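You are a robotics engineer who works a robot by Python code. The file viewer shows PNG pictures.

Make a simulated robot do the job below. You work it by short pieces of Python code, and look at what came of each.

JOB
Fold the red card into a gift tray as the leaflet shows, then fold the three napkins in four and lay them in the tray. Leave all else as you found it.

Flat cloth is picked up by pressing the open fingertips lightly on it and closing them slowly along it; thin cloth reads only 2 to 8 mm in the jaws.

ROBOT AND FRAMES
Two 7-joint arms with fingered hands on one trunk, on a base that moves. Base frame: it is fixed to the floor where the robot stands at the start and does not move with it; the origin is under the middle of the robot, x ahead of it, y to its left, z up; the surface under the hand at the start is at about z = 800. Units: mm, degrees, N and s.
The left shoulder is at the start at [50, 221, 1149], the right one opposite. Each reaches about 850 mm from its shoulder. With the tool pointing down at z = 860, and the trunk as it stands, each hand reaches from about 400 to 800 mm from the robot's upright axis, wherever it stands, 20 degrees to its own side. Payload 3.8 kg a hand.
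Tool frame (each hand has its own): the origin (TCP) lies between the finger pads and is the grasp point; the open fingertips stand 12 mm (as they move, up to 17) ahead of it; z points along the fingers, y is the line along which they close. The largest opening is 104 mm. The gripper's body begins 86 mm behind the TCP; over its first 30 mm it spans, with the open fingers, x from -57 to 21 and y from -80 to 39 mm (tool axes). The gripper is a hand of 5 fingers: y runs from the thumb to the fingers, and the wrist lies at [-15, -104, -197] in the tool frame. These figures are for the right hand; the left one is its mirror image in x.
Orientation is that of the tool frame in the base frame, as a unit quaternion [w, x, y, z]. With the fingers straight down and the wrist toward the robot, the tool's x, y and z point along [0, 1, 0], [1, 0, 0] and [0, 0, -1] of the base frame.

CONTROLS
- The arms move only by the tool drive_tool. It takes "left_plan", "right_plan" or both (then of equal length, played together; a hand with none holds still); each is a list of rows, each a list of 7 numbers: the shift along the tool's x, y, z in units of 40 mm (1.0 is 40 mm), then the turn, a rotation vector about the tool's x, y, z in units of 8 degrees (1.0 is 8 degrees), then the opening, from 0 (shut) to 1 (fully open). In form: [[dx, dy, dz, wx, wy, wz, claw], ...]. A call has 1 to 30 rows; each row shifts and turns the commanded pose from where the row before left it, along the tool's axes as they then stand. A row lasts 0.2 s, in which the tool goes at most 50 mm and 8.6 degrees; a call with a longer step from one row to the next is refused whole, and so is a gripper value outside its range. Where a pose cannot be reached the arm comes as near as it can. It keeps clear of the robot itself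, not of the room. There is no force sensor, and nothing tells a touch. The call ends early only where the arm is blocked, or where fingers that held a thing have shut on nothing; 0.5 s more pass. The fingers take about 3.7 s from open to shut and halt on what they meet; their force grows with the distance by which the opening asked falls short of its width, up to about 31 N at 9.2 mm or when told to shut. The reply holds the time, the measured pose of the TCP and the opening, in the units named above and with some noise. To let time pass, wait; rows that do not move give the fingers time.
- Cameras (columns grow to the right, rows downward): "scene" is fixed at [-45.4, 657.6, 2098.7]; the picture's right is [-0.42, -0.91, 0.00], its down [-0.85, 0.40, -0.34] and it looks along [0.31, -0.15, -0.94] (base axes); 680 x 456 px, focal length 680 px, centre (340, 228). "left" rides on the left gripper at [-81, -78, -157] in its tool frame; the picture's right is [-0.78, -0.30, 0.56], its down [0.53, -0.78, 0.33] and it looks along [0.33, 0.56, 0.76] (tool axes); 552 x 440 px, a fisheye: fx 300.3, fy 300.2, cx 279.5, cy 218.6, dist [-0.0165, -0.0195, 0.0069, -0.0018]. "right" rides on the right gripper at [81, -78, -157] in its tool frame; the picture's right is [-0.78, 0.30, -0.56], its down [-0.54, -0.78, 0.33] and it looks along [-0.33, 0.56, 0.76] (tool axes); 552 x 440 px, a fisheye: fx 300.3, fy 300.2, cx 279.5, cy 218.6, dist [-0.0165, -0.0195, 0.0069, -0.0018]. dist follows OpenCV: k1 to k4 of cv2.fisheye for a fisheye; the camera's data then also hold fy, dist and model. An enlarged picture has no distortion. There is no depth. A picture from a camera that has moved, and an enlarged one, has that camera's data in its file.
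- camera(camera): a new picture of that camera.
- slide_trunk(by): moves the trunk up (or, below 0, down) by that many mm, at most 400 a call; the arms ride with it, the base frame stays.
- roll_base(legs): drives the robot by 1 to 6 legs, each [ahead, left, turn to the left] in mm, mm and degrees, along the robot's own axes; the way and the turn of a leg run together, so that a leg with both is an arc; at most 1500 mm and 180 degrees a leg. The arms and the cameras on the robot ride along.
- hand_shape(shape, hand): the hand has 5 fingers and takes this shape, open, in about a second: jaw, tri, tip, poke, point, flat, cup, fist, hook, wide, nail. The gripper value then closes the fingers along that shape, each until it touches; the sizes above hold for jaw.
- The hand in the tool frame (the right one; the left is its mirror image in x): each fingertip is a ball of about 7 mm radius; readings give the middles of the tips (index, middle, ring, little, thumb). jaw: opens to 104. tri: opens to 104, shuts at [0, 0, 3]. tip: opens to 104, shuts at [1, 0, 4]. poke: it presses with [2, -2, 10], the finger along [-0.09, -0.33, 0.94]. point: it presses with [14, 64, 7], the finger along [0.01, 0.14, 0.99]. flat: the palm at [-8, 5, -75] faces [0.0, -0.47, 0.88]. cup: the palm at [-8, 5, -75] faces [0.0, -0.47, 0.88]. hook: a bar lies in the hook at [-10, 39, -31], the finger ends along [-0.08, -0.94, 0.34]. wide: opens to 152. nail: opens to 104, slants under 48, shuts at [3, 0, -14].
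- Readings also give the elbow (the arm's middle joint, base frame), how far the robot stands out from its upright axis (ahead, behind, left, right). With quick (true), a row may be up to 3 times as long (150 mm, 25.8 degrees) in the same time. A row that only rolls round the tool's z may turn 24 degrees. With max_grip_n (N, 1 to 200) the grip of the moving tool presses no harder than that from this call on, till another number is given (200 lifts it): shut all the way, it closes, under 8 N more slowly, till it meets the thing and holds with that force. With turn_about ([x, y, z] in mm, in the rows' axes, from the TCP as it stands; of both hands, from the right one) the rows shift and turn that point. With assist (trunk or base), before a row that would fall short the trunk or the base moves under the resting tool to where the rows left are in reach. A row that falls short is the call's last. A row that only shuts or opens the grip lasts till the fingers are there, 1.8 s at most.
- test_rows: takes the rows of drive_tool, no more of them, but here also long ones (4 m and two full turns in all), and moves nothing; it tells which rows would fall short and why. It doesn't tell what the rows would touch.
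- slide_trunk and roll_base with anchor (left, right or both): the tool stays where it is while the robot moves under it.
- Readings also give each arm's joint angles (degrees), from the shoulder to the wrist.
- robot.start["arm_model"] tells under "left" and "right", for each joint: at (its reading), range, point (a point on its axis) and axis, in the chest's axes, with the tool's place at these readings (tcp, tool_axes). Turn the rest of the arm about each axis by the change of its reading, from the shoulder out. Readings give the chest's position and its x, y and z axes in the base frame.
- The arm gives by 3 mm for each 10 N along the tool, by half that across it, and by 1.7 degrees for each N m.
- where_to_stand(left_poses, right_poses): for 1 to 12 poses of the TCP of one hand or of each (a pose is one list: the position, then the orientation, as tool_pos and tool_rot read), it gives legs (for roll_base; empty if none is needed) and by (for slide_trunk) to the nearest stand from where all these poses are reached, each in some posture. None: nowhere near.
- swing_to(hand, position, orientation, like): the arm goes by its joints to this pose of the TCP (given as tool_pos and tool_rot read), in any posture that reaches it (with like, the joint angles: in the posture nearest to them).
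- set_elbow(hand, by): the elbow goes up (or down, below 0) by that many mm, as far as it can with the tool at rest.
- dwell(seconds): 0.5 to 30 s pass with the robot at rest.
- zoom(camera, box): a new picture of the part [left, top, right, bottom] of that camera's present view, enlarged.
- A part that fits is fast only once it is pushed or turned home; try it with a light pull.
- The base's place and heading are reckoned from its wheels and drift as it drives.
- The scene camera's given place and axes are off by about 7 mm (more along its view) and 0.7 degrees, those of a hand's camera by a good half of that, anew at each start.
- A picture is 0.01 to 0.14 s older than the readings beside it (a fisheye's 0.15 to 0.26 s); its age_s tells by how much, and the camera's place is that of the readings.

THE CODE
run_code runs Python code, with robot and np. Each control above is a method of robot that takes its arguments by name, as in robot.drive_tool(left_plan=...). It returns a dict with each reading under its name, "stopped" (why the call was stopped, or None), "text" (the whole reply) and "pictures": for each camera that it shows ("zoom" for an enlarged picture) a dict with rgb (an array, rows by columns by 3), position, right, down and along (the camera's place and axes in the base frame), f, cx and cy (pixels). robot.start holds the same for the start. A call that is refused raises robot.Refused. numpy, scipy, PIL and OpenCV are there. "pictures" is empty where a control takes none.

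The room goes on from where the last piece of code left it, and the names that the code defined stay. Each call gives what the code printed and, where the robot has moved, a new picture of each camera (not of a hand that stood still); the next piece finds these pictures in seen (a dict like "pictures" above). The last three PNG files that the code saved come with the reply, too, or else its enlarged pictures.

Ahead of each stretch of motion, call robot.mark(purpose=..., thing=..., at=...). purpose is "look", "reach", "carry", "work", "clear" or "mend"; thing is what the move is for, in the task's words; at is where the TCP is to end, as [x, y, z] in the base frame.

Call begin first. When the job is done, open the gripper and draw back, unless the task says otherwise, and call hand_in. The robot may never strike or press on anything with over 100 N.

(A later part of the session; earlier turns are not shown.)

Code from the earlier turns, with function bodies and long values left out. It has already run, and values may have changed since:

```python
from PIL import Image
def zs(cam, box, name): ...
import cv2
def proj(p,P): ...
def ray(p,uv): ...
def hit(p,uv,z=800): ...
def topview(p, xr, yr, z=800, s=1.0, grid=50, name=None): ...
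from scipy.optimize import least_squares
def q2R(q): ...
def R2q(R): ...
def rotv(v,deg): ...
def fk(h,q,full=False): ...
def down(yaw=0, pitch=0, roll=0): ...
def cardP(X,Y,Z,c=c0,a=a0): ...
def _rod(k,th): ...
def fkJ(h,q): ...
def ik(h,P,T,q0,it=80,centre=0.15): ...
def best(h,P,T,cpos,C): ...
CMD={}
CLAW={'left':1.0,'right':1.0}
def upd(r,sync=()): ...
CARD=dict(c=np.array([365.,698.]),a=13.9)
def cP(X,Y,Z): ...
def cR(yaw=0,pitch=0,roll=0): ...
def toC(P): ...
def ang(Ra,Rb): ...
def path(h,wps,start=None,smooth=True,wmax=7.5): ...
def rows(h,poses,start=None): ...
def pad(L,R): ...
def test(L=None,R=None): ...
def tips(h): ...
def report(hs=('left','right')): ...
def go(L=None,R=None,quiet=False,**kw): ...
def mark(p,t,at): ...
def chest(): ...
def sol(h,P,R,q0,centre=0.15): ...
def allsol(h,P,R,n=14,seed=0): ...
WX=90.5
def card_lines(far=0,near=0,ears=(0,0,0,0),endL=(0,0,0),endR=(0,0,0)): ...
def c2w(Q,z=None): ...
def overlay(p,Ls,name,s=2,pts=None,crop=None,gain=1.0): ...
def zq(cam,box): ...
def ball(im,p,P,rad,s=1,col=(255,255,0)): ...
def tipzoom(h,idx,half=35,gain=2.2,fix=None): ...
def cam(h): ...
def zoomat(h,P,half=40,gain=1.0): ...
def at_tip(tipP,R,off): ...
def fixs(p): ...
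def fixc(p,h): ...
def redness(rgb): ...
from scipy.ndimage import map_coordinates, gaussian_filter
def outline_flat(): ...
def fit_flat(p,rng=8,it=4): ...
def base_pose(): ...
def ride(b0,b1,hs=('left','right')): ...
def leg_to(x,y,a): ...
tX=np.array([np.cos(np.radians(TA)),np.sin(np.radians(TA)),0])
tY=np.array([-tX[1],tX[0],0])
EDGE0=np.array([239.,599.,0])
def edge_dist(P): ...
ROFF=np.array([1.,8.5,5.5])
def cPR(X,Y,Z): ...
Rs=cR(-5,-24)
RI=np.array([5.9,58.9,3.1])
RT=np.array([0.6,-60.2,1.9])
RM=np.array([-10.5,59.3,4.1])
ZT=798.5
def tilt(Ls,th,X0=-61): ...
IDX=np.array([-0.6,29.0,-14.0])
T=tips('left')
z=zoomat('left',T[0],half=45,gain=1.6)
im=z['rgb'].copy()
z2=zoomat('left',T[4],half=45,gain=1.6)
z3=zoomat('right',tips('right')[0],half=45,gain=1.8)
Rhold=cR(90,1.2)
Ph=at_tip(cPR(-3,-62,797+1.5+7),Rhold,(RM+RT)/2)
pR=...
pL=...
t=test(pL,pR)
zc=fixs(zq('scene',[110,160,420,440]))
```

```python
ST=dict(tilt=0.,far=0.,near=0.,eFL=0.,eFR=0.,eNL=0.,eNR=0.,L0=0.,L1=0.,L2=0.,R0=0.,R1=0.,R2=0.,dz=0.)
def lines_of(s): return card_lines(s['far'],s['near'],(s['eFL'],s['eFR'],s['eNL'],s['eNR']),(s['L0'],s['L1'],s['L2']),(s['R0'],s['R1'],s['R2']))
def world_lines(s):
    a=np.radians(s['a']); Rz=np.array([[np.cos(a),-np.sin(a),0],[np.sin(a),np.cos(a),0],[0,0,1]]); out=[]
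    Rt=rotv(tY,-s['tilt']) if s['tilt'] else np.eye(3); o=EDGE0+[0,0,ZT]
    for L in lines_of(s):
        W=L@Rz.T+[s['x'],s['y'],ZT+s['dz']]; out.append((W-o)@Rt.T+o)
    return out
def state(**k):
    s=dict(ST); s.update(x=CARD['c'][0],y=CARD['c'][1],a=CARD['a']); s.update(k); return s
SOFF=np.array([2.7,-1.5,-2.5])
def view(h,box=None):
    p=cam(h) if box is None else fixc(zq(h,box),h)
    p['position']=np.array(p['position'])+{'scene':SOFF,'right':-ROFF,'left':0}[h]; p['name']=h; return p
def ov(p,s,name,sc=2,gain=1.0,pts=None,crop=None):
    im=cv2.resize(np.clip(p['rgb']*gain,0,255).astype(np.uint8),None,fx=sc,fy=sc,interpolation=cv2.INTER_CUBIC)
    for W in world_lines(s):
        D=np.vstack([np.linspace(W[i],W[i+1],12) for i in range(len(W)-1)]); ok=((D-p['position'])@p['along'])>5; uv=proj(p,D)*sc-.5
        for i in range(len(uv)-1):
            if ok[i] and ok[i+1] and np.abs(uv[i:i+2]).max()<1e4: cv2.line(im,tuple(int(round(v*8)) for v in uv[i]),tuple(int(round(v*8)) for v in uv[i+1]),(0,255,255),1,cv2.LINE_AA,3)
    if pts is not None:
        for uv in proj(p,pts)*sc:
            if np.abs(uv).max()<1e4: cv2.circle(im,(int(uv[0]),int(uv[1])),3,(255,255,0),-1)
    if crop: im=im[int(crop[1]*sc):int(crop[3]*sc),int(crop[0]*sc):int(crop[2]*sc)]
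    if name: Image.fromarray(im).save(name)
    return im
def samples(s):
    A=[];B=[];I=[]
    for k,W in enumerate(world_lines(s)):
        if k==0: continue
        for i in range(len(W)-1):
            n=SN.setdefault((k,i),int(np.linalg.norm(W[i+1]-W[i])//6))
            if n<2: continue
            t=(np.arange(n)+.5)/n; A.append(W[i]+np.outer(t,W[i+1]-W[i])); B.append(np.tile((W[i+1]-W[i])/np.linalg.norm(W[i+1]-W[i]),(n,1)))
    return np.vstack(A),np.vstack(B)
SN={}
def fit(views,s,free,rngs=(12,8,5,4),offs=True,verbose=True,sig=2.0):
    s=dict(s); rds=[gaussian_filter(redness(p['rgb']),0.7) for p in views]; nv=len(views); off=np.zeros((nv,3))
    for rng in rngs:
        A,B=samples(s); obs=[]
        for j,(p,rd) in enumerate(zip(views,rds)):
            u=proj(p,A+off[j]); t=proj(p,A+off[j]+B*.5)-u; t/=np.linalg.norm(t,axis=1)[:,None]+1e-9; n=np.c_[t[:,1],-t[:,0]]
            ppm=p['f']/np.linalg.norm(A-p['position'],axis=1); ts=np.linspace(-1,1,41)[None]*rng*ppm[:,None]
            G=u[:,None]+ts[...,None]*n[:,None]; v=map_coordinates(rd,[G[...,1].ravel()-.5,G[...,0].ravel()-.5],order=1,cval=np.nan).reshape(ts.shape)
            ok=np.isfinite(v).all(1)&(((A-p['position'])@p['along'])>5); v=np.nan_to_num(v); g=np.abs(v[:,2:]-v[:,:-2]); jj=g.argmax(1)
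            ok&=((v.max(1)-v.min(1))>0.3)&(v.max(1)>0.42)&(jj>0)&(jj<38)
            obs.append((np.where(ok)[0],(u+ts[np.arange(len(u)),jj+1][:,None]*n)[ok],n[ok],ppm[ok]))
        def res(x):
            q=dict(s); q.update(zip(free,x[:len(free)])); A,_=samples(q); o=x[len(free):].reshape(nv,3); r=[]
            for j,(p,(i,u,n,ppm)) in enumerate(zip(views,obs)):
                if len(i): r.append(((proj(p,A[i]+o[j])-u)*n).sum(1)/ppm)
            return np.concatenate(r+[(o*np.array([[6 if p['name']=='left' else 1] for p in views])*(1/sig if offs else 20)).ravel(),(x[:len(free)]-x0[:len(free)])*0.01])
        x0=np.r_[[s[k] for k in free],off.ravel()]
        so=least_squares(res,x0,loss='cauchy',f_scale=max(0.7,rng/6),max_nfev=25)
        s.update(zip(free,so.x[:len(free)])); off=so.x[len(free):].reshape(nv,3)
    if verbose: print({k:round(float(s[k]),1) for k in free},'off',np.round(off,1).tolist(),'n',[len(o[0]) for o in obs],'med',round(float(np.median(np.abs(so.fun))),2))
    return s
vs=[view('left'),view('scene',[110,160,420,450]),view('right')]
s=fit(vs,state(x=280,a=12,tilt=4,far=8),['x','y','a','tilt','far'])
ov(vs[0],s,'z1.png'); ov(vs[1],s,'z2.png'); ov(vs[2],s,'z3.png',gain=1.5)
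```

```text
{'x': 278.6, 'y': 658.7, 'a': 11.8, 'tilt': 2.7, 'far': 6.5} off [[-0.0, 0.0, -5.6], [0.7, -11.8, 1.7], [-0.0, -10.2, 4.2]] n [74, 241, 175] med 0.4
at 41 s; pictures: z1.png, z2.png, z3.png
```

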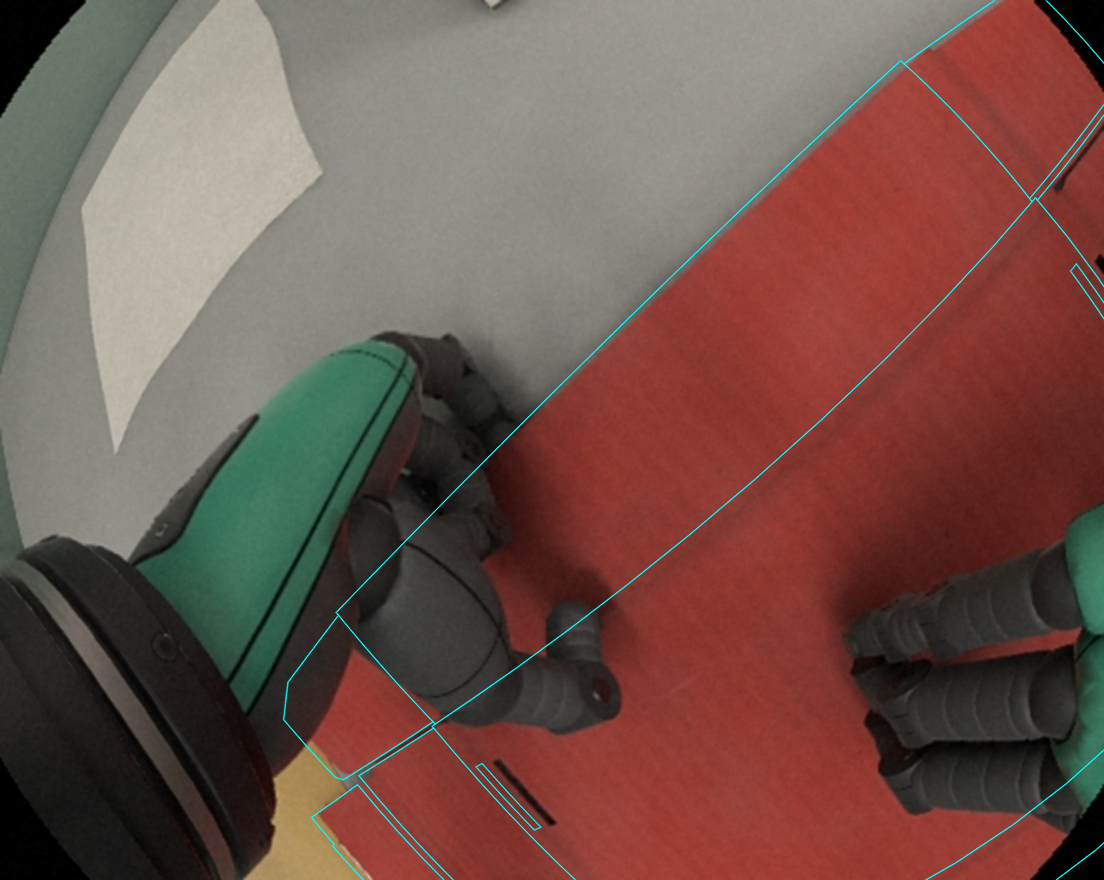

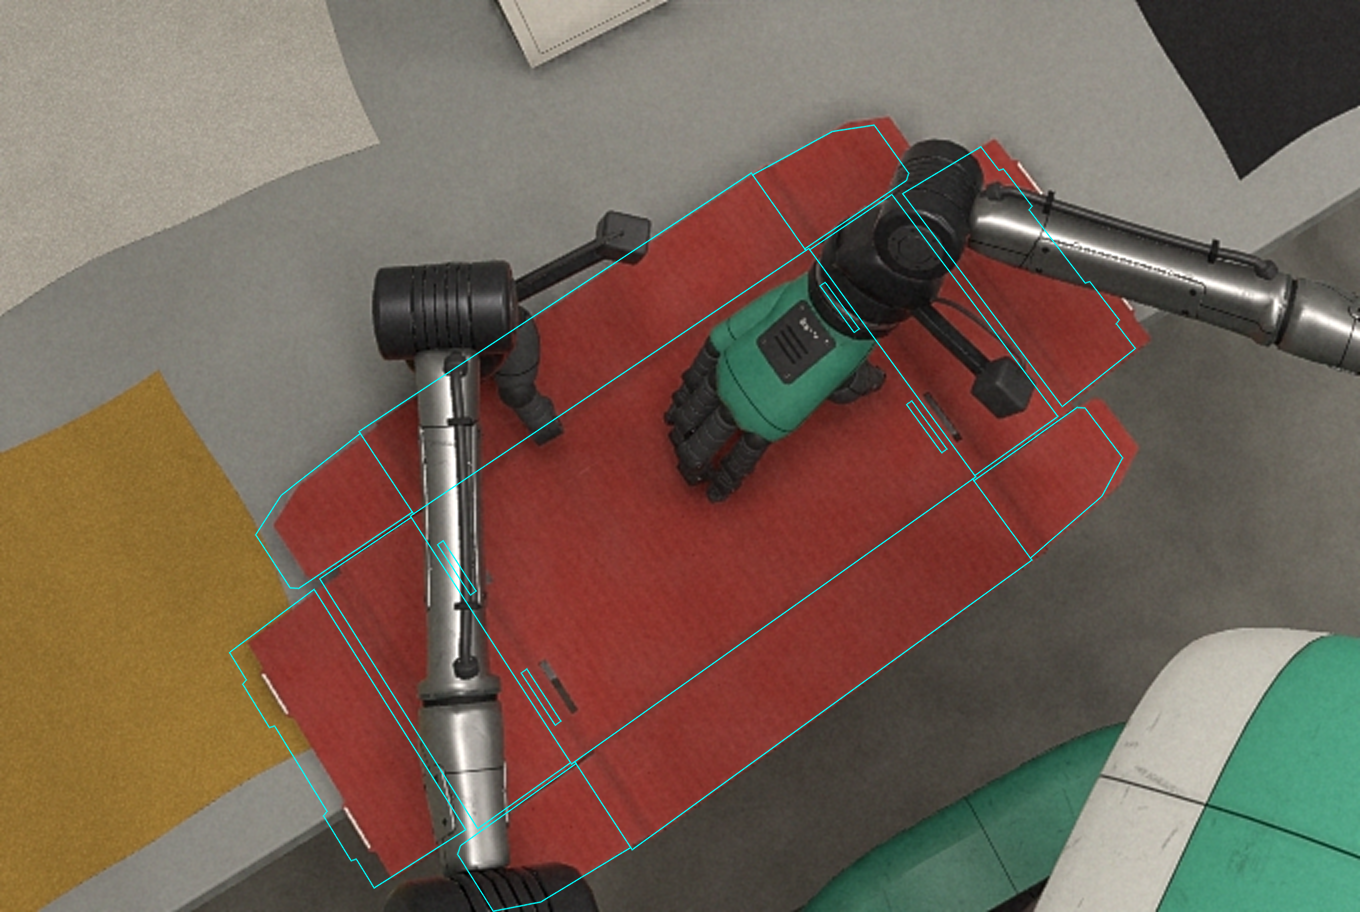

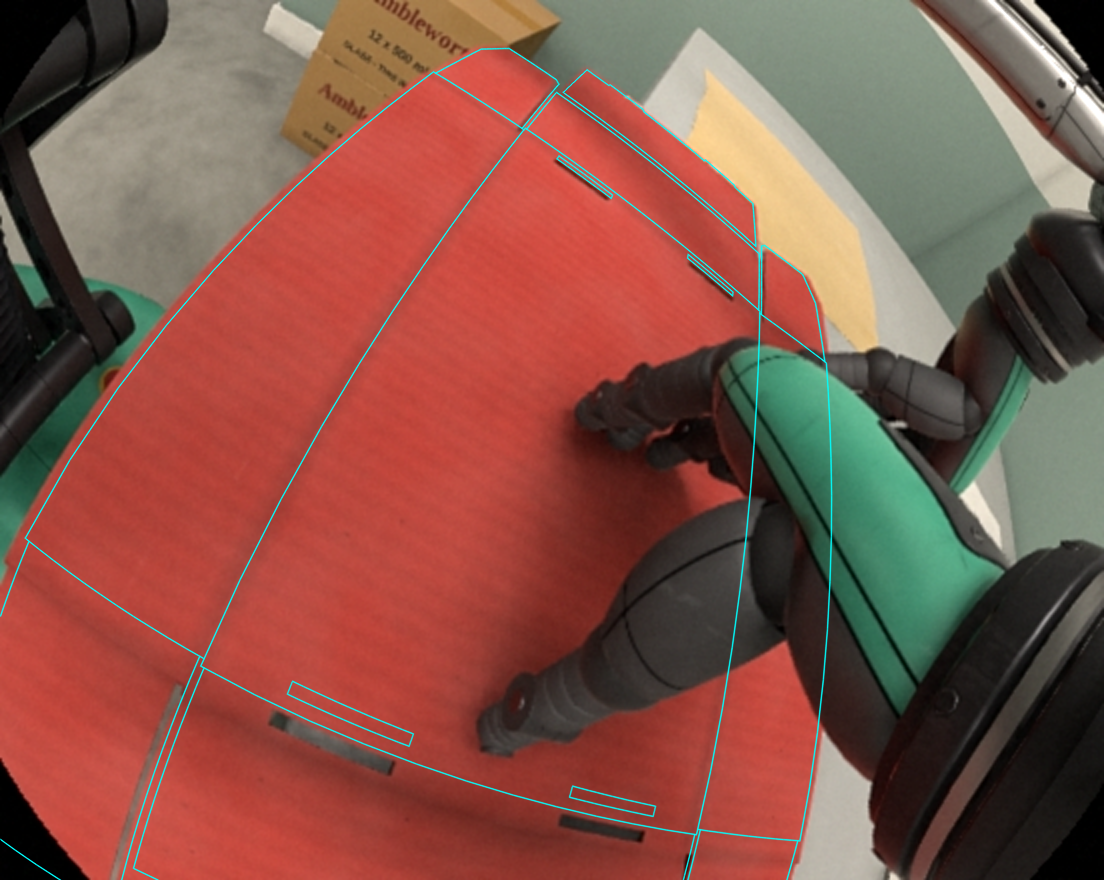

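```python
ST['roll']=0.
def world_lines(s):
    a=np.radians(s['a']); Rz=np.array([[np.cos(a),-np.sin(a),0],[np.sin(a),np.cos(a),0],[0,0,1]]); out=[]
    Rt=_rod(tY,np.radians(-s['tilt']))@_rod(tX,np.radians(s['roll'])); o=EDGE0+[0,0,ZT]
    for L in lines_of(s):
        W=L@Rz.T+[s['x'],s['y'],ZT+s['dz']]; out.append((W-o)@Rt.T+o)
    return out
def fit(views,s,free,rngs=(10,7,5,4),verbose=True,sig=2.0):
    s=dict(s); rds=[gaussian_filter(redness(p['rgb']),0.7) for p in views]; nv=len(views); off=np.zeros((nv,3))
    for rng in rngs:
        A,B=samples(s); obs=[]
        for j,(p,rd) in enumerate(zip(views,rds)):
            u=proj(p,A+off[j]); t=proj(p,A+off[j]+B*.5)-u; t/=np.linalg.norm(t,axis=1)[:,None]+1e-9; n=np.c_[t[:,1],-t[:,0]]
            ppm=p['f']/np.linalg.norm(A-p['position'],axis=1); ts=np.linspace(-1,1,41)[None]*rng*ppm[:,None]
            G=u[:,None]+ts[...,None]*n[:,None]; v=map_coordinates(rd,[G[...,1].ravel()-.5,G[...,0].ravel()-.5],order=1,cval=np.nan).reshape(ts.shape)
            ok=np.isfinite(v).all(1)&(((A-p['position'])@p['along'])>5); v=np.nan_to_num(v); g=np.abs(v[:,2:]-v[:,:-2]); jj=g.argmax(1)
            ok&=((v.max(1)-v.min(1))>0.3)&(v.max(1)>0.42)&(jj>0)&(jj<38)
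            obs.append((np.where(ok)[0],(u+ts[np.arange(len(u)),jj+1][:,None]*n)[ok],n[ok],ppm[ok]))
        fs=max(0.7,rng/5)
        def res(x):
            q=dict(s); q.update(zip(free,x[:len(free)])); A,_=samples(q); o=x[len(free):].reshape(nv,3); r=[]
            for j,(p,(i,u,n,ppm)) in enumerate(zip(views,obs)):
                if len(i):
                    e=((proj(p,A[i]+o[j])-u)*n).sum(1)/ppm; r.append(np.sign(e)*fs*np.sqrt(np.log1p((e/fs)**2)))
            return np.concatenate(r+[(o*np.array([[3 if p['name']=='left' else 1.5] for p in views])/sig).ravel(),(x[:len(free)]-x0[:len(free)])*0.02])
        x0=np.r_[[s[k] for k in free],off.ravel()]
        so=least_squares(res,x0,max_nfev=15)
        s.update(zip(free,so.x[:len(free)])); off=so.x[len(free):].reshape(nv,3)
    if verbose: print({k:round(float(s[k]),1) for k in free},'off',np.round(off,1).tolist(),'n',[len(o[0]) for o in obs],'med',round(float(np.median(np.abs(so.fun))),2))
    s['off']=off
    return s
s=fit(vs,state(x=279,y=647.5,a=11.8,tilt=3,far=8),['x','y','a','tilt','roll','dz','far'],rngs=(6,5,4))
Image.fromarray(np.hstack([ov(vs[0],s,None),ov(vs[2],s,None,gain=1.5)])).save('z1.png')
```

```text
{'x': 278.7, 'y': 647.6, 'a': 11.8, 'tilt': 2.5, 'roll': 0.3, 'dz': 1.2, 'far': 8.7} off [[-0.1, 0.0, -0.5], [0.6, -0.8, 0.2], [-0.1, 0.7, 1.8]] n [59, 241, 176] med 0.35
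at 41 s; pictures: none, as the robot has not moved
```

```python
CARD.update(c=np.array([s['x'],s['y']]),a=s['a']); ROFF=np.array([1.,8.0,4.5])
Rhold=cR(90,0.5)
Ph=at_tip(cPR(23,-60,797+1.5+7),Rhold,(RI+RT)/2)
print(toC(Ph))
pR=path('right',[(CMD['right'][0]+[0,0,19],None,None,7),(Ph+[0,0,19],Rhold,None,12),(Ph+[0,0,-5.5],None,None,4)])
mark('reach','red card (floor, to steady it)',Ph)
go(None,pR); report(['left'])
vs=[view('left'),view('scene',[110,160,420,450]),view('right')]
s=fit(vs,dict(s,tilt=1,far=14),['x','y','a','tilt','roll','dz','far'],rngs=(7,5,4))
ov(vs[0],s,'z1.png')
```

```text
[ 28.9 -51.7 812.5]
t 44.0
right pos [319.3 604.7 816. ] card [ 30.9 -50.3 816. ] meas-cmd [1.7 1.8 9. ] rot err 1.5 grip 102.5 jaw
   tips(tool) [[5.9, 57.5, 3.3], [-10.5, 59.1, 2.8], [-27.8, 59.3, -0.3], [-43.1, 57.5, -18.4], [-0.2, -59.7, 0.8]]
   tips(card) [[25.4, 7.3, 814.4], [41.8, 8.8, 815.2], [59.1, 8.8, 818.5], [74.1, 6.3, 836.7], [30.8, -110.0, 813.4]]
   q [46.5, 15.8, -53.8, 73.3, 74.8, -70.0, -61.7] elbow [109.9, 278.1, 1024.1]
left pos [376.5 726.4 810.2] card [111.9  57.1 810.2] meas-cmd [-2.5 -0.1 -1.8] rot err 0.7 grip 46.5 nail
   tips(tool) [[-0.8, 30.9, -12.7], [8.4, -4.1, -47.1], [24.5, -6.5, -55.1], [36.2, -8.2, -62.8], [-0.4, -30.0, -14.3]]
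   tips(card) [[144.7, 51.1, 808.8], [128.9, 62.8, 854.7], [132.5, 78.5, 863.0], [136.0, 89.8, 870.8], [90.8, 59.9, 835.7]]
   q [39.5, 16.0, -31.2, 74.2, 25.1, -87.6, 22.8] elbow [50.9, 840.1, 1007.1]
{'x': 276.0, 'y': 646.7, 'a': 12.9, 'tilt': 0.6, 'roll': 0.5, 'dz': 0.3, 'far': 11.6} off [[-0.1, -0.0, -0.7], [0.4, -1.3, 0.1], [0.2, 1.4, 2.6]] n [75, 235, 167] med 0.36
at 44 s; pictures: scene, right, z1.png
```

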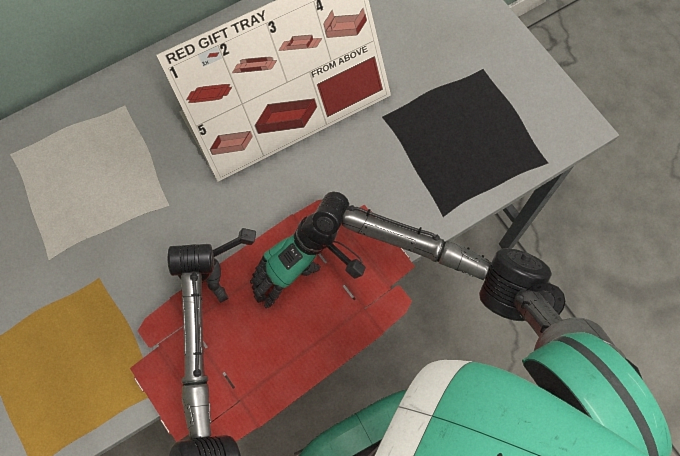

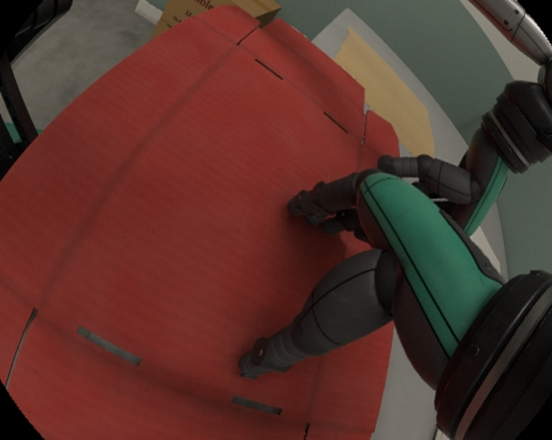

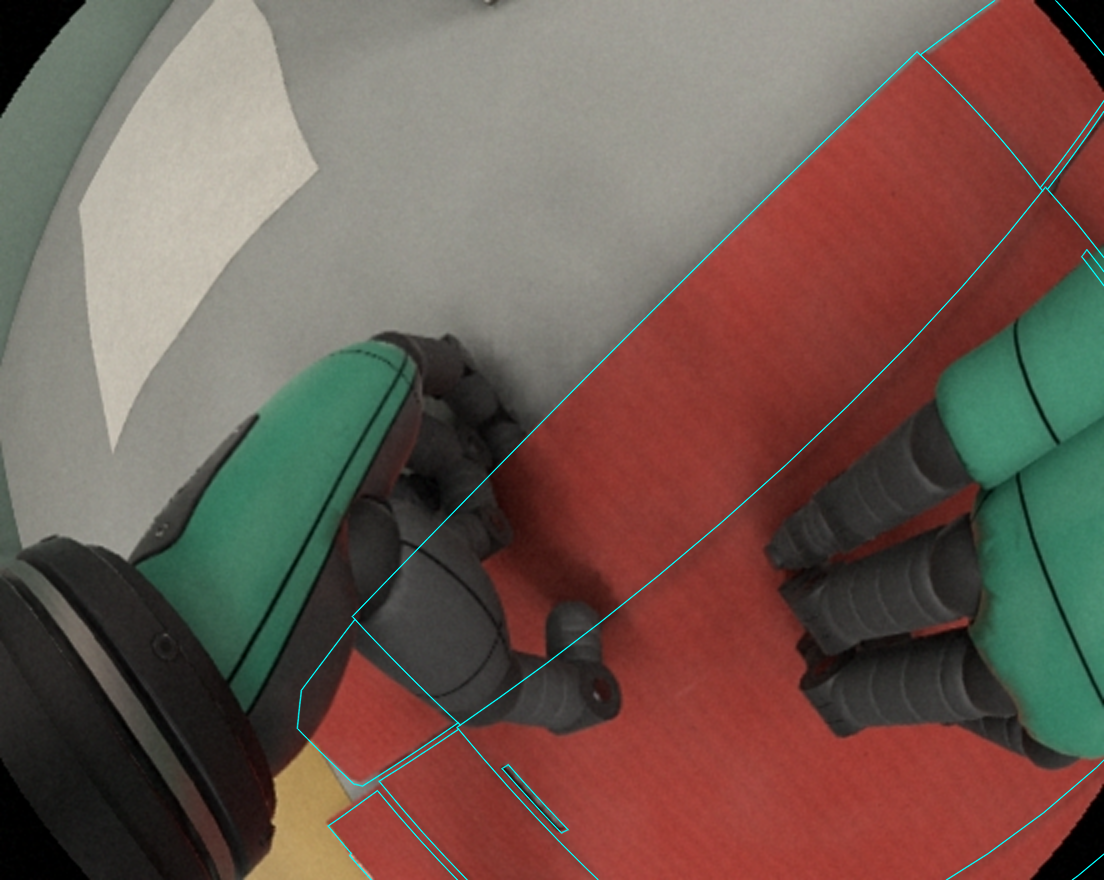

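```python
CARD.update(c=np.array([s['x'],s['y']]),a=s['a'])
def wallpt(sx,th,rho,Y,off=8.5):
    t=np.radians(th); return cP(sx*(WX+rho*np.cos(t)+off*np.sin(t)),Y,798.5+rho*np.sin(t)-off*np.cos(t))
Rs=CMD['left'][1]; cur=toC(CMD['left'][0]+Rs@IDX); print(cur); Yl=cur[1]
pL=[(at_tip(wallpt(1,th,np.interp(th,[23,40,62],[56,52,49]),Yl),Rs,IDX),Rs,CLAW['left']) for th in np.arange(27,63,5)]
print(toC(np.array([p[0]+Rs@IDX for p in pL])).tolist())
mark('work','red card (far long wall)',pL[-1][0]); go(pL); report(['right'])
vs=[view('left'),view('scene',[110,160,420,450]),view('right')]
s=fit(vs,dict(s,far=54),['x','y','a','tilt','roll','dz','far'],rngs=(9,6,4))
ov(vs[0],s,'z1.png'); ov(vs[1],s,'z2.png')
```

```text
[149.9  48.7 813. ]
[[143.4, 48.7, 815.9], [140.7, 48.7, 819.8], [137.7, 48.7, 823.4], [134.6, 48.7, 826.8], [131.5, 48.7, 830.0], [128.2, 48.7, 833.0], [124.7, 48.7, 835.5], [121.0, 48.7, 837.8]]
t 46.0
left pos [353.4 722.  839.8] card [ 92.3  56.1 839.8] meas-cmd [2.5 1.9 3. ] rot err 0.4 grip 43.4 nail
   tips(tool) [[-0.5, 27.9, -13.6], [8.4, -3.6, -48.0], [24.5, -6.5, -55.1], [36.2, -8.2, -62.8], [-0.4, -30.0, -14.3]]
   tips(card) [[122.8, 50.5, 841.0], [109.5, 61.5, 885.2], [112.4, 77.4, 892.9], [115.9, 88.6, 900.7], [70.8, 59.2, 865.0]]
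   q [36.3, 18.5, -30.1, 85.5, 25.1, -93.7, 26.1] elbow [36.0, 851.9, 999.9]
right pos [317.9 605.  816.4] card [ 31.6 -50.  816.4] meas-cmd [0.3 2.1 9.4] rot err 1.9 grip 101.8 jaw
   tips(tool) [[5.9, 57.5, 3.3], [-11.3, 58.6, 3.8], [-27.8, 59.3, -0.3], [-43.1, 57.5, -18.4], [-0.2, -59.7, 0.8]]
   tips(card) [[26.6, 7.6, 815.3], [43.9, 8.5, 815.0], [60.3, 8.7, 819.3], [75.4, 6.0, 837.5], [30.8, -109.6, 813.3]]
   q [46.4, 15.9, -53.7, 73.2, 75.4, -70.3, -62.4] elbow [109.9, 278.1, 1024.1]
{'x': 273.2, 'y': 645.6, 'a': 13.5, 'tilt': 0.3, 'roll': 0.3, 'dz': 2.3, 'far': 52.8} off [[-0.2, -0.4, 0.1], [0.7, -0.3, -0.8], [0.1, 1.9, 0.3]] n [102, 226, 161] med 0.42
at 46 s; pictures: scene, left, z1.png, z2.png
```

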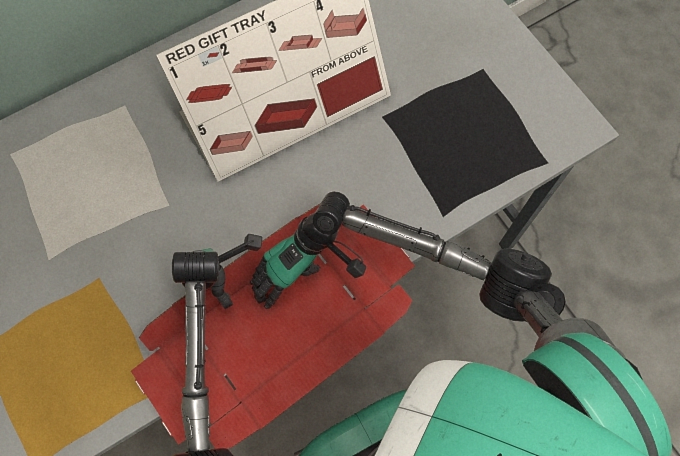

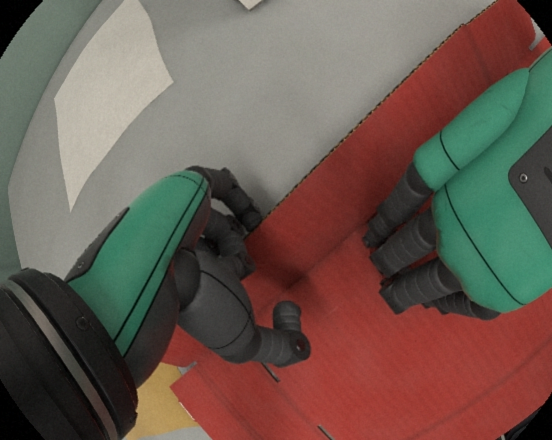

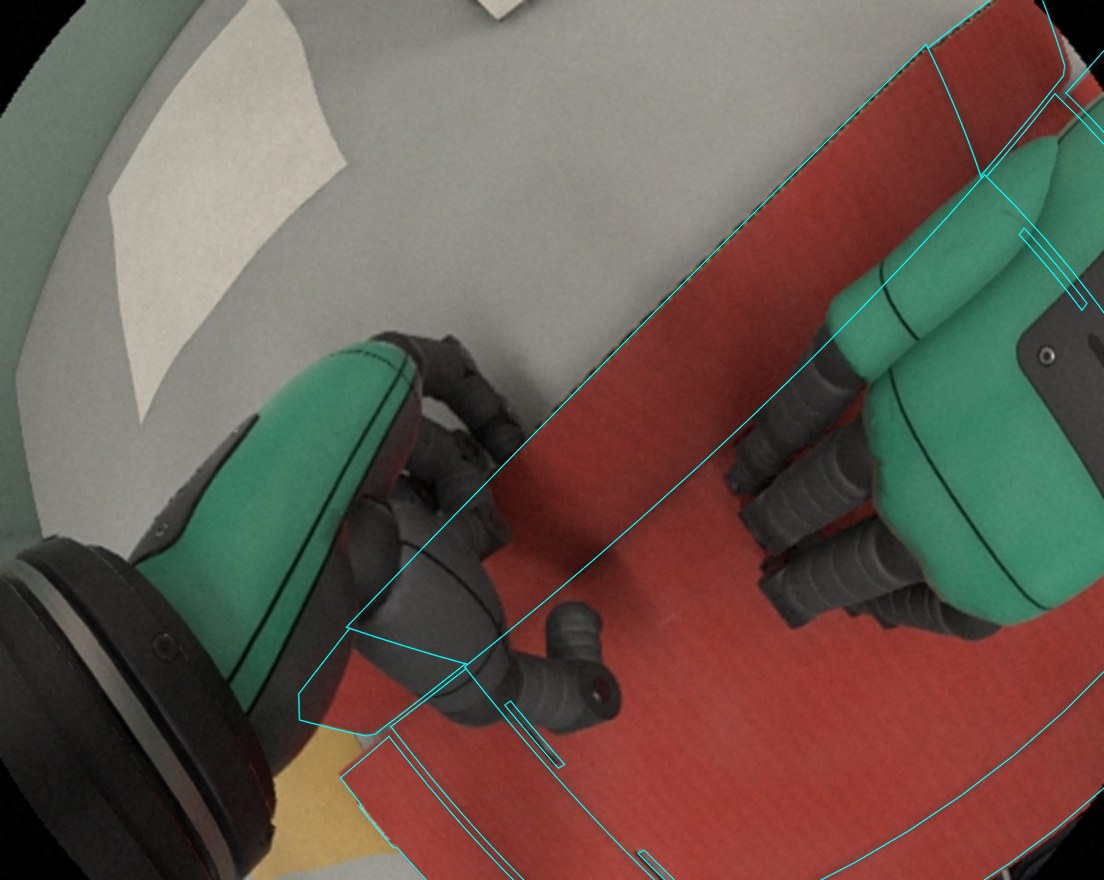

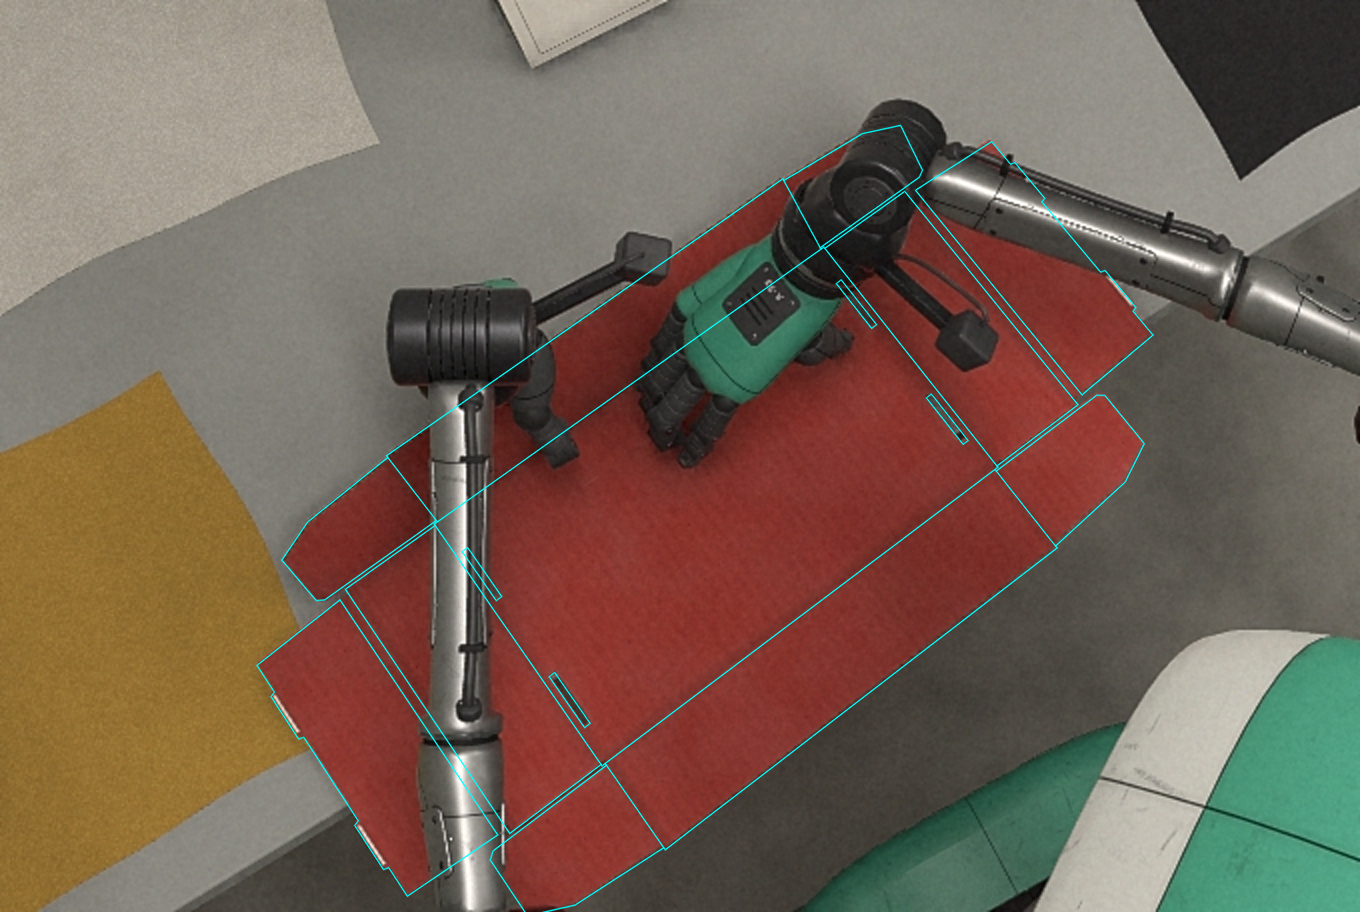

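```python
CARD.update(c=np.array([s['x'],s['y']]),a=s['a'])
cur=toC(CMD['left'][0]+Rs@IDX); print(cur); Yl=cur[1]+0.5
ths=np.arange(65,116,5)
pL=[(at_tip(wallpt(1,th,np.interp(th,[62,90,115],[53,52,51]),Yl,off=np.interp(th,[62,90,115],[8.5,9,10.5])),Rs,IDX),Rs,CLAW['left']) for th in ths]
cY=cP(0,1,0)-cP(0,0,0); cX=cP(1,0,0)-cP(0,0,0)
PR0,RR0=CMD['right']; piv=PR0+RR0@((RI+RT)/2)
pR=[]
for i,th in enumerate(ths):
    f=np.interp(th,[65,105],[0,1]); Rr=rotv(cY,-30*f)@RR0
    pR.append((at_tip(piv-3.7*f*cX+[0,0,2.0*f],Rr,(RI+RT)/2),Rr,1.0))
mark('work','red card (far long wall)',pL[-1][0])
t=test(pL,pR)
if 'short' not in t['text']: go(pL,pR)
vs=[view('left'),view('scene',[110,160,420,450]),view('right')]
s=fit(vs,dict(s,far=108),['x','y','a','tilt','roll','dz','far'],rngs=(9,6,4))
ov(vs[0],s,'z1.png'); ov(vs[1],s,'z2.png')
```

```text
[124.5  47.9 837.8]
test 11 rows: every row is in reach
left fingertips at the last pose, as now bent (base frame): [[337.0, 710.0, 850.0], [321.0, 719.0, 894.0], [320.0, 735.0, 902.0], [322.0, 747.0, 909.0], [284.0, 708.0, 875.0]]
right fingertips at the last pose, as now bent (base frame): [[297.0, 658.0, 806.0], [312.0, 662.0, 814.0], [324.0, 665.0, 826.0], [328.0, 663.0, 850.0], [327.0, 543.0, 808.0]]
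t 48.8
left pos [307.6 711.  851.3] card [ 48.7  55.5 851.3] meas-cmd [1.6 1.1 3.1] rot err 0.3 grip 43.0 nail
   tips(tool) [[-0.5, 27.9, -13.6], [9.2, -4.2, -47.7], [24.5, -6.5, -55.1], [36.2, -8.2, -62.8], [-0.4, -30.0, -14.3]]
   tips(card) [[79.2, 49.4, 852.5], [65.5, 61.8, 896.7], [69.2, 76.6, 904.4], [72.8, 87.9, 912.1], [27.3, 59.1, 876.5]]
   q [29.7, 21.3, -29.5, 98.7, 25.1, -98.8, 30.2] elbow [6.8, 863.9, 984.9]
right pos [311.6 602.8 815.8] card [ 27.4 -50.6 815.8] meas-cmd [-0.7  1.2  5.5] rot err 0.8 grip 103.6 jaw
   tips(tool) [[5.5, 59.8, 1.7], [-11.3, 58.6, 3.8], [-27.8, 59.3, -0.3], [-43.1, 57.5, -18.4], [-0.2, -59.7, 0.8]]
   tips(card) [[24.6, 9.4, 813.5], [40.1, 7.7, 820.2], [52.3, 7.7, 832.1], [56.2, 5.1, 855.4], [26.8, -110.2, 813.3]]
   q [33.9, 28.8, -57.0, 98.7, 53.2, -45.6, -60.5] elbow [55.0, 212.0, 999.9]
{'x': 261.9, 'y': 637.7, 'a': 18.1, 'tilt': -0.5, 'roll': 0.3, 'dz': 5.0, 'far': 94.6} off [[-0.5, -0.3, 0.1], [-0.0, 1.1, -0.8], [2.1, 0.3, 0.6]] n [115, 221, 101] med 0.41
at 49 s; pictures: scene, right, left, z1.png, z2.png
```

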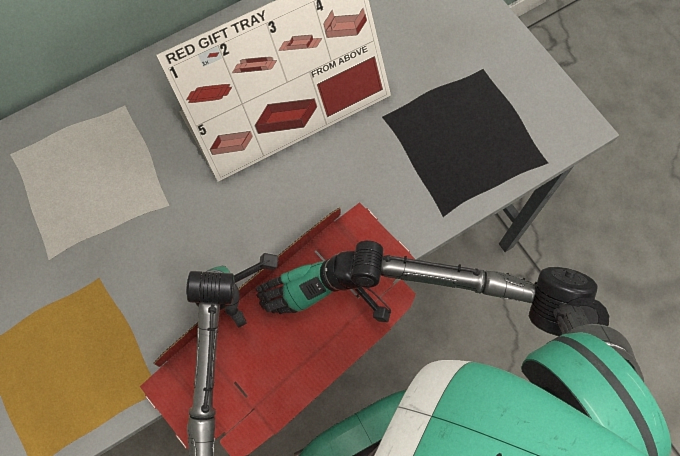

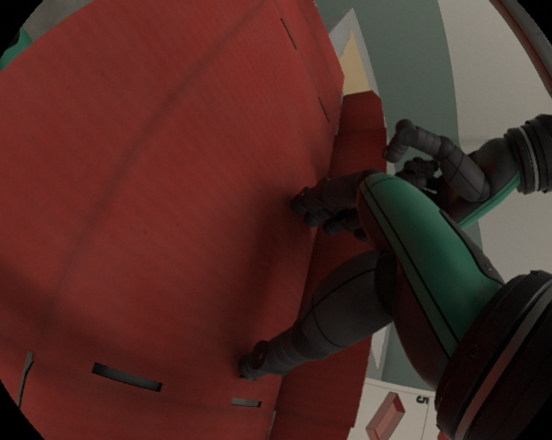

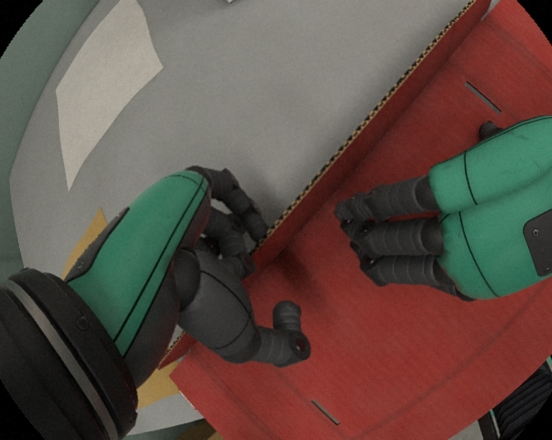

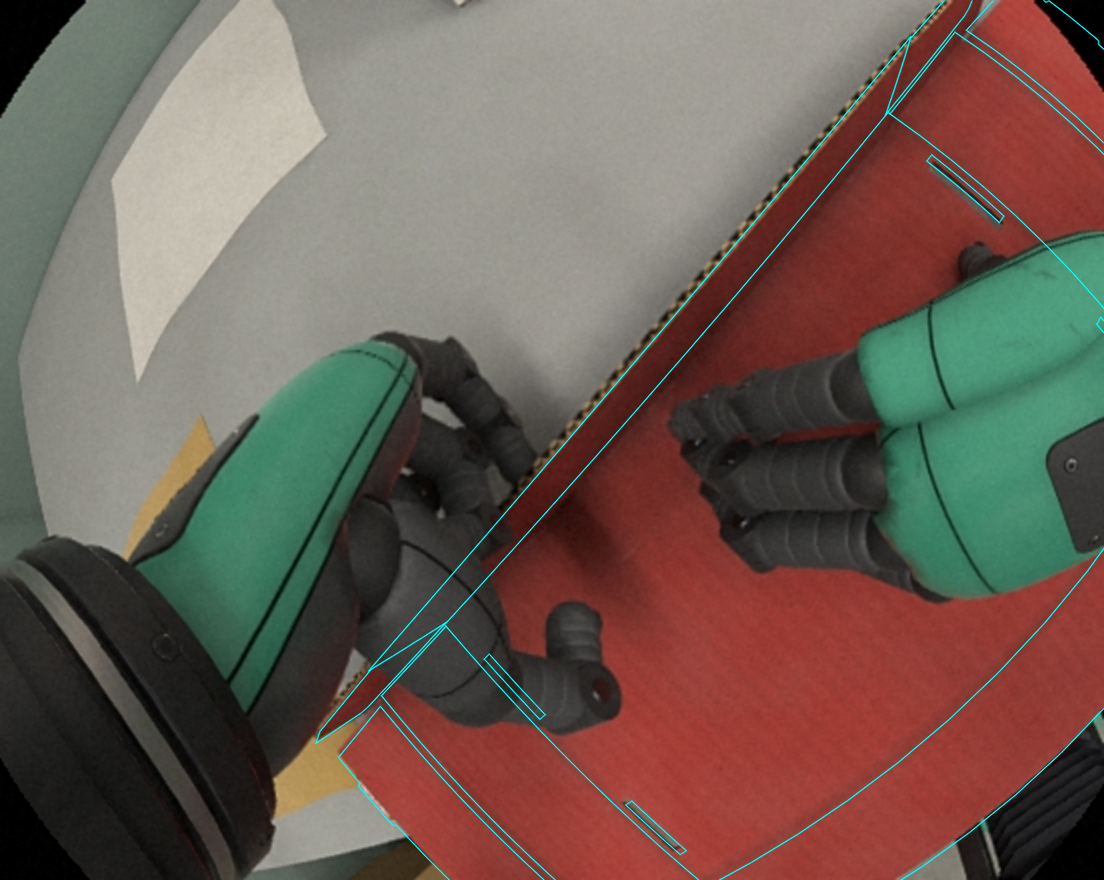

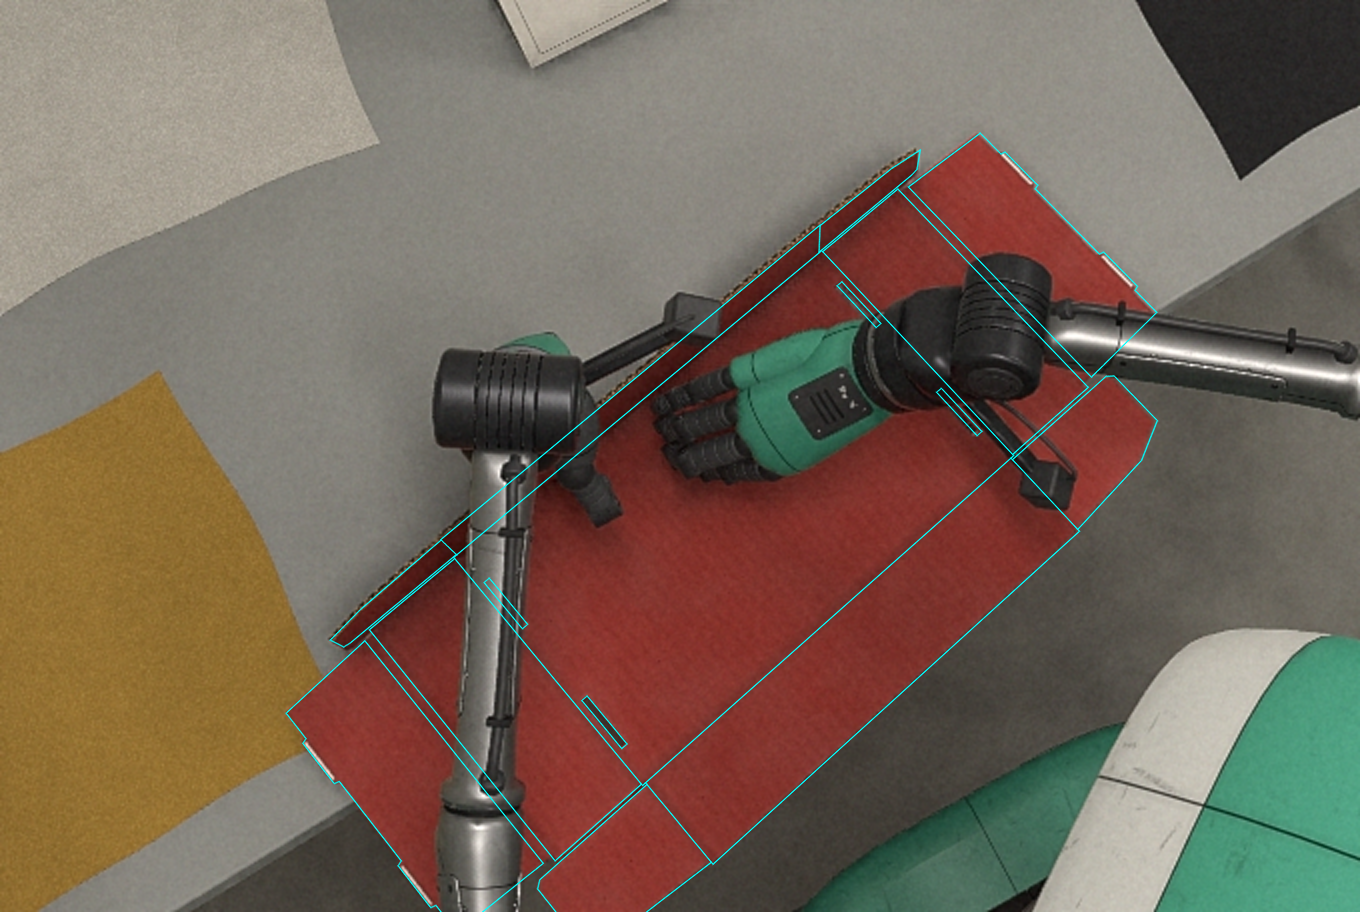

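```python
ZT=800.
CARD.update(c=np.array([s['x'],s['y']]),a=s['a'])
cXo=cP(1,0,0)-cP(0,0,0)
pL=path('left',[(CMD['left'][0]+22*cXo+[0,0,-1],None,None,6),(CMD['left'][0]+62*cXo+[0,0,-3],None,None,14)])
mark('clear','red card (far long wall)',pL[-1][0]); go(pL,quiet=True)
vs=[view('left'),view('scene',[110,160,420,456])]
s=fit(vs,dict(s,far=75,dz=0,tilt=0,roll=0),['x','y','a','dz','far'],rngs=(12,9,6,4))
report()
ov(vs[0],s,'z1.png')
```

```text
{'x': 263.6, 'y': 639.3, 'a': 18.5, 'dz': 1.1, 'far': 68.0} off [[0.3, 0.3, 0.2], [-1.1, -1.3, -0.7]] n [62, 198] med 0.51
left pos [363.6 729.  846.5] card [125.   55.3 846.5] meas-cmd [-1.3 -0.1  1.3] rot err 0.5 grip 44.1 nail
   tips(tool) [[-1.2, 28.7, -13.7], [9.2, -4.2, -47.7], [24.5, -6.5, -55.1], [36.2, -8.2, -62.8], [-0.4, -30.0, -14.3]]
   tips(card) [[155.3, 45.8, 847.1], [142.7, 60.0, 891.7], [147.7, 74.5, 899.4], [152.3, 85.3, 907.1], [104.2, 60.5, 871.9]]
   q [38.5, 18.1, -29.4, 82.7, 26.0, -94.0, 24.1] elbow [45.0, 850.9, 1006.1]
right pos [311.8 604.3 816.6] card [ 37.1 -47.2 816.6] meas-cmd [-0.5  2.7  6.3] rot err 1.1 grip 95.2 jaw
   tips(tool) [[6.6, 58.3, 1.3], [-11.3, 58.6, 3.8], [-27.8, 59.3, -0.3], [-43.1, 57.5, -18.4], [0.4, -58.8, 2.2]]
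   tips(card) [[37.9, 11.4, 814.2], [54.5, 9.8, 821.2], [66.5, 8.9, 833.2], [70.2, 5.8, 856.5], [32.0, -105.7, 812.4]]
   q [33.9, 28.8, -56.9, 98.6, 53.4, -45.3, -60.6] elbow [55.0, 212.0, 999.9]
at 51 s; pictures: scene, right, left, z1.png
```

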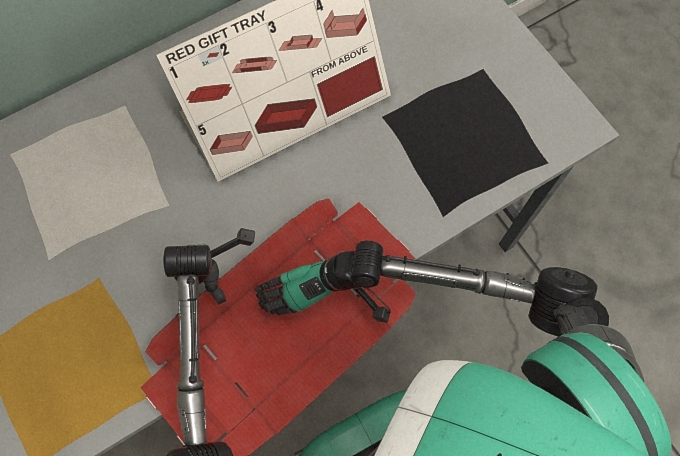

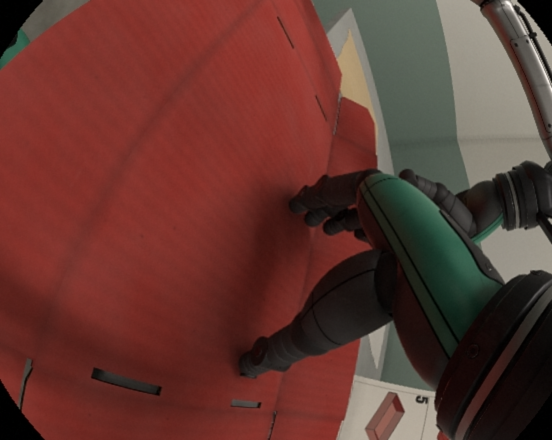

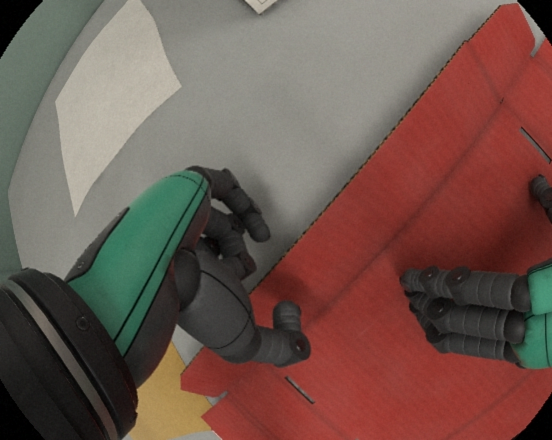

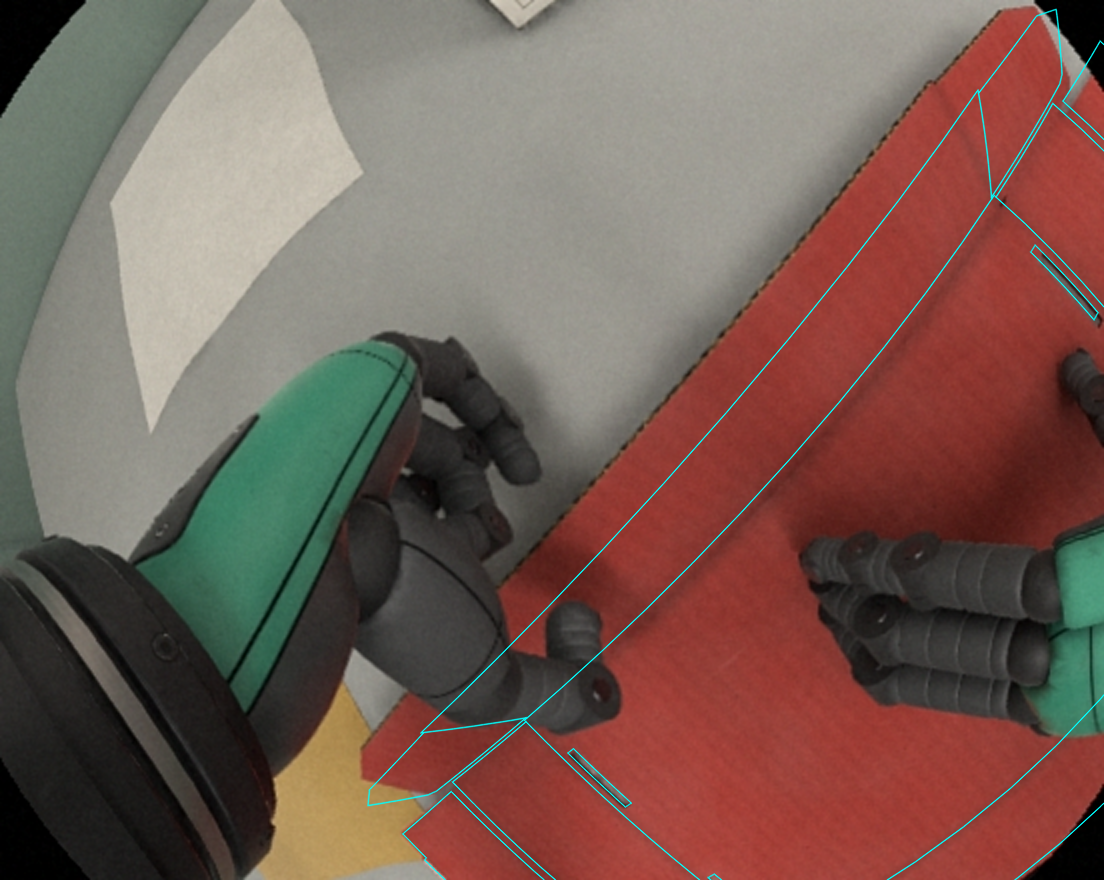

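```python
s=fit(vs,dict(s,far=45),['x','y','a','dz','far'],rngs=(9,6,4))
ov(vs[0],s,'z1.png')
```

```text
{'x': 261.7, 'y': 637.3, 'a': 18.4, 'dz': 2.7, 'far': 45.9} off [[-0.1, -0.2, 0.2], [0.5, 0.9, -1.0]] n [125, 260] med 0.44
at 51 s; pictures: z1.png
```

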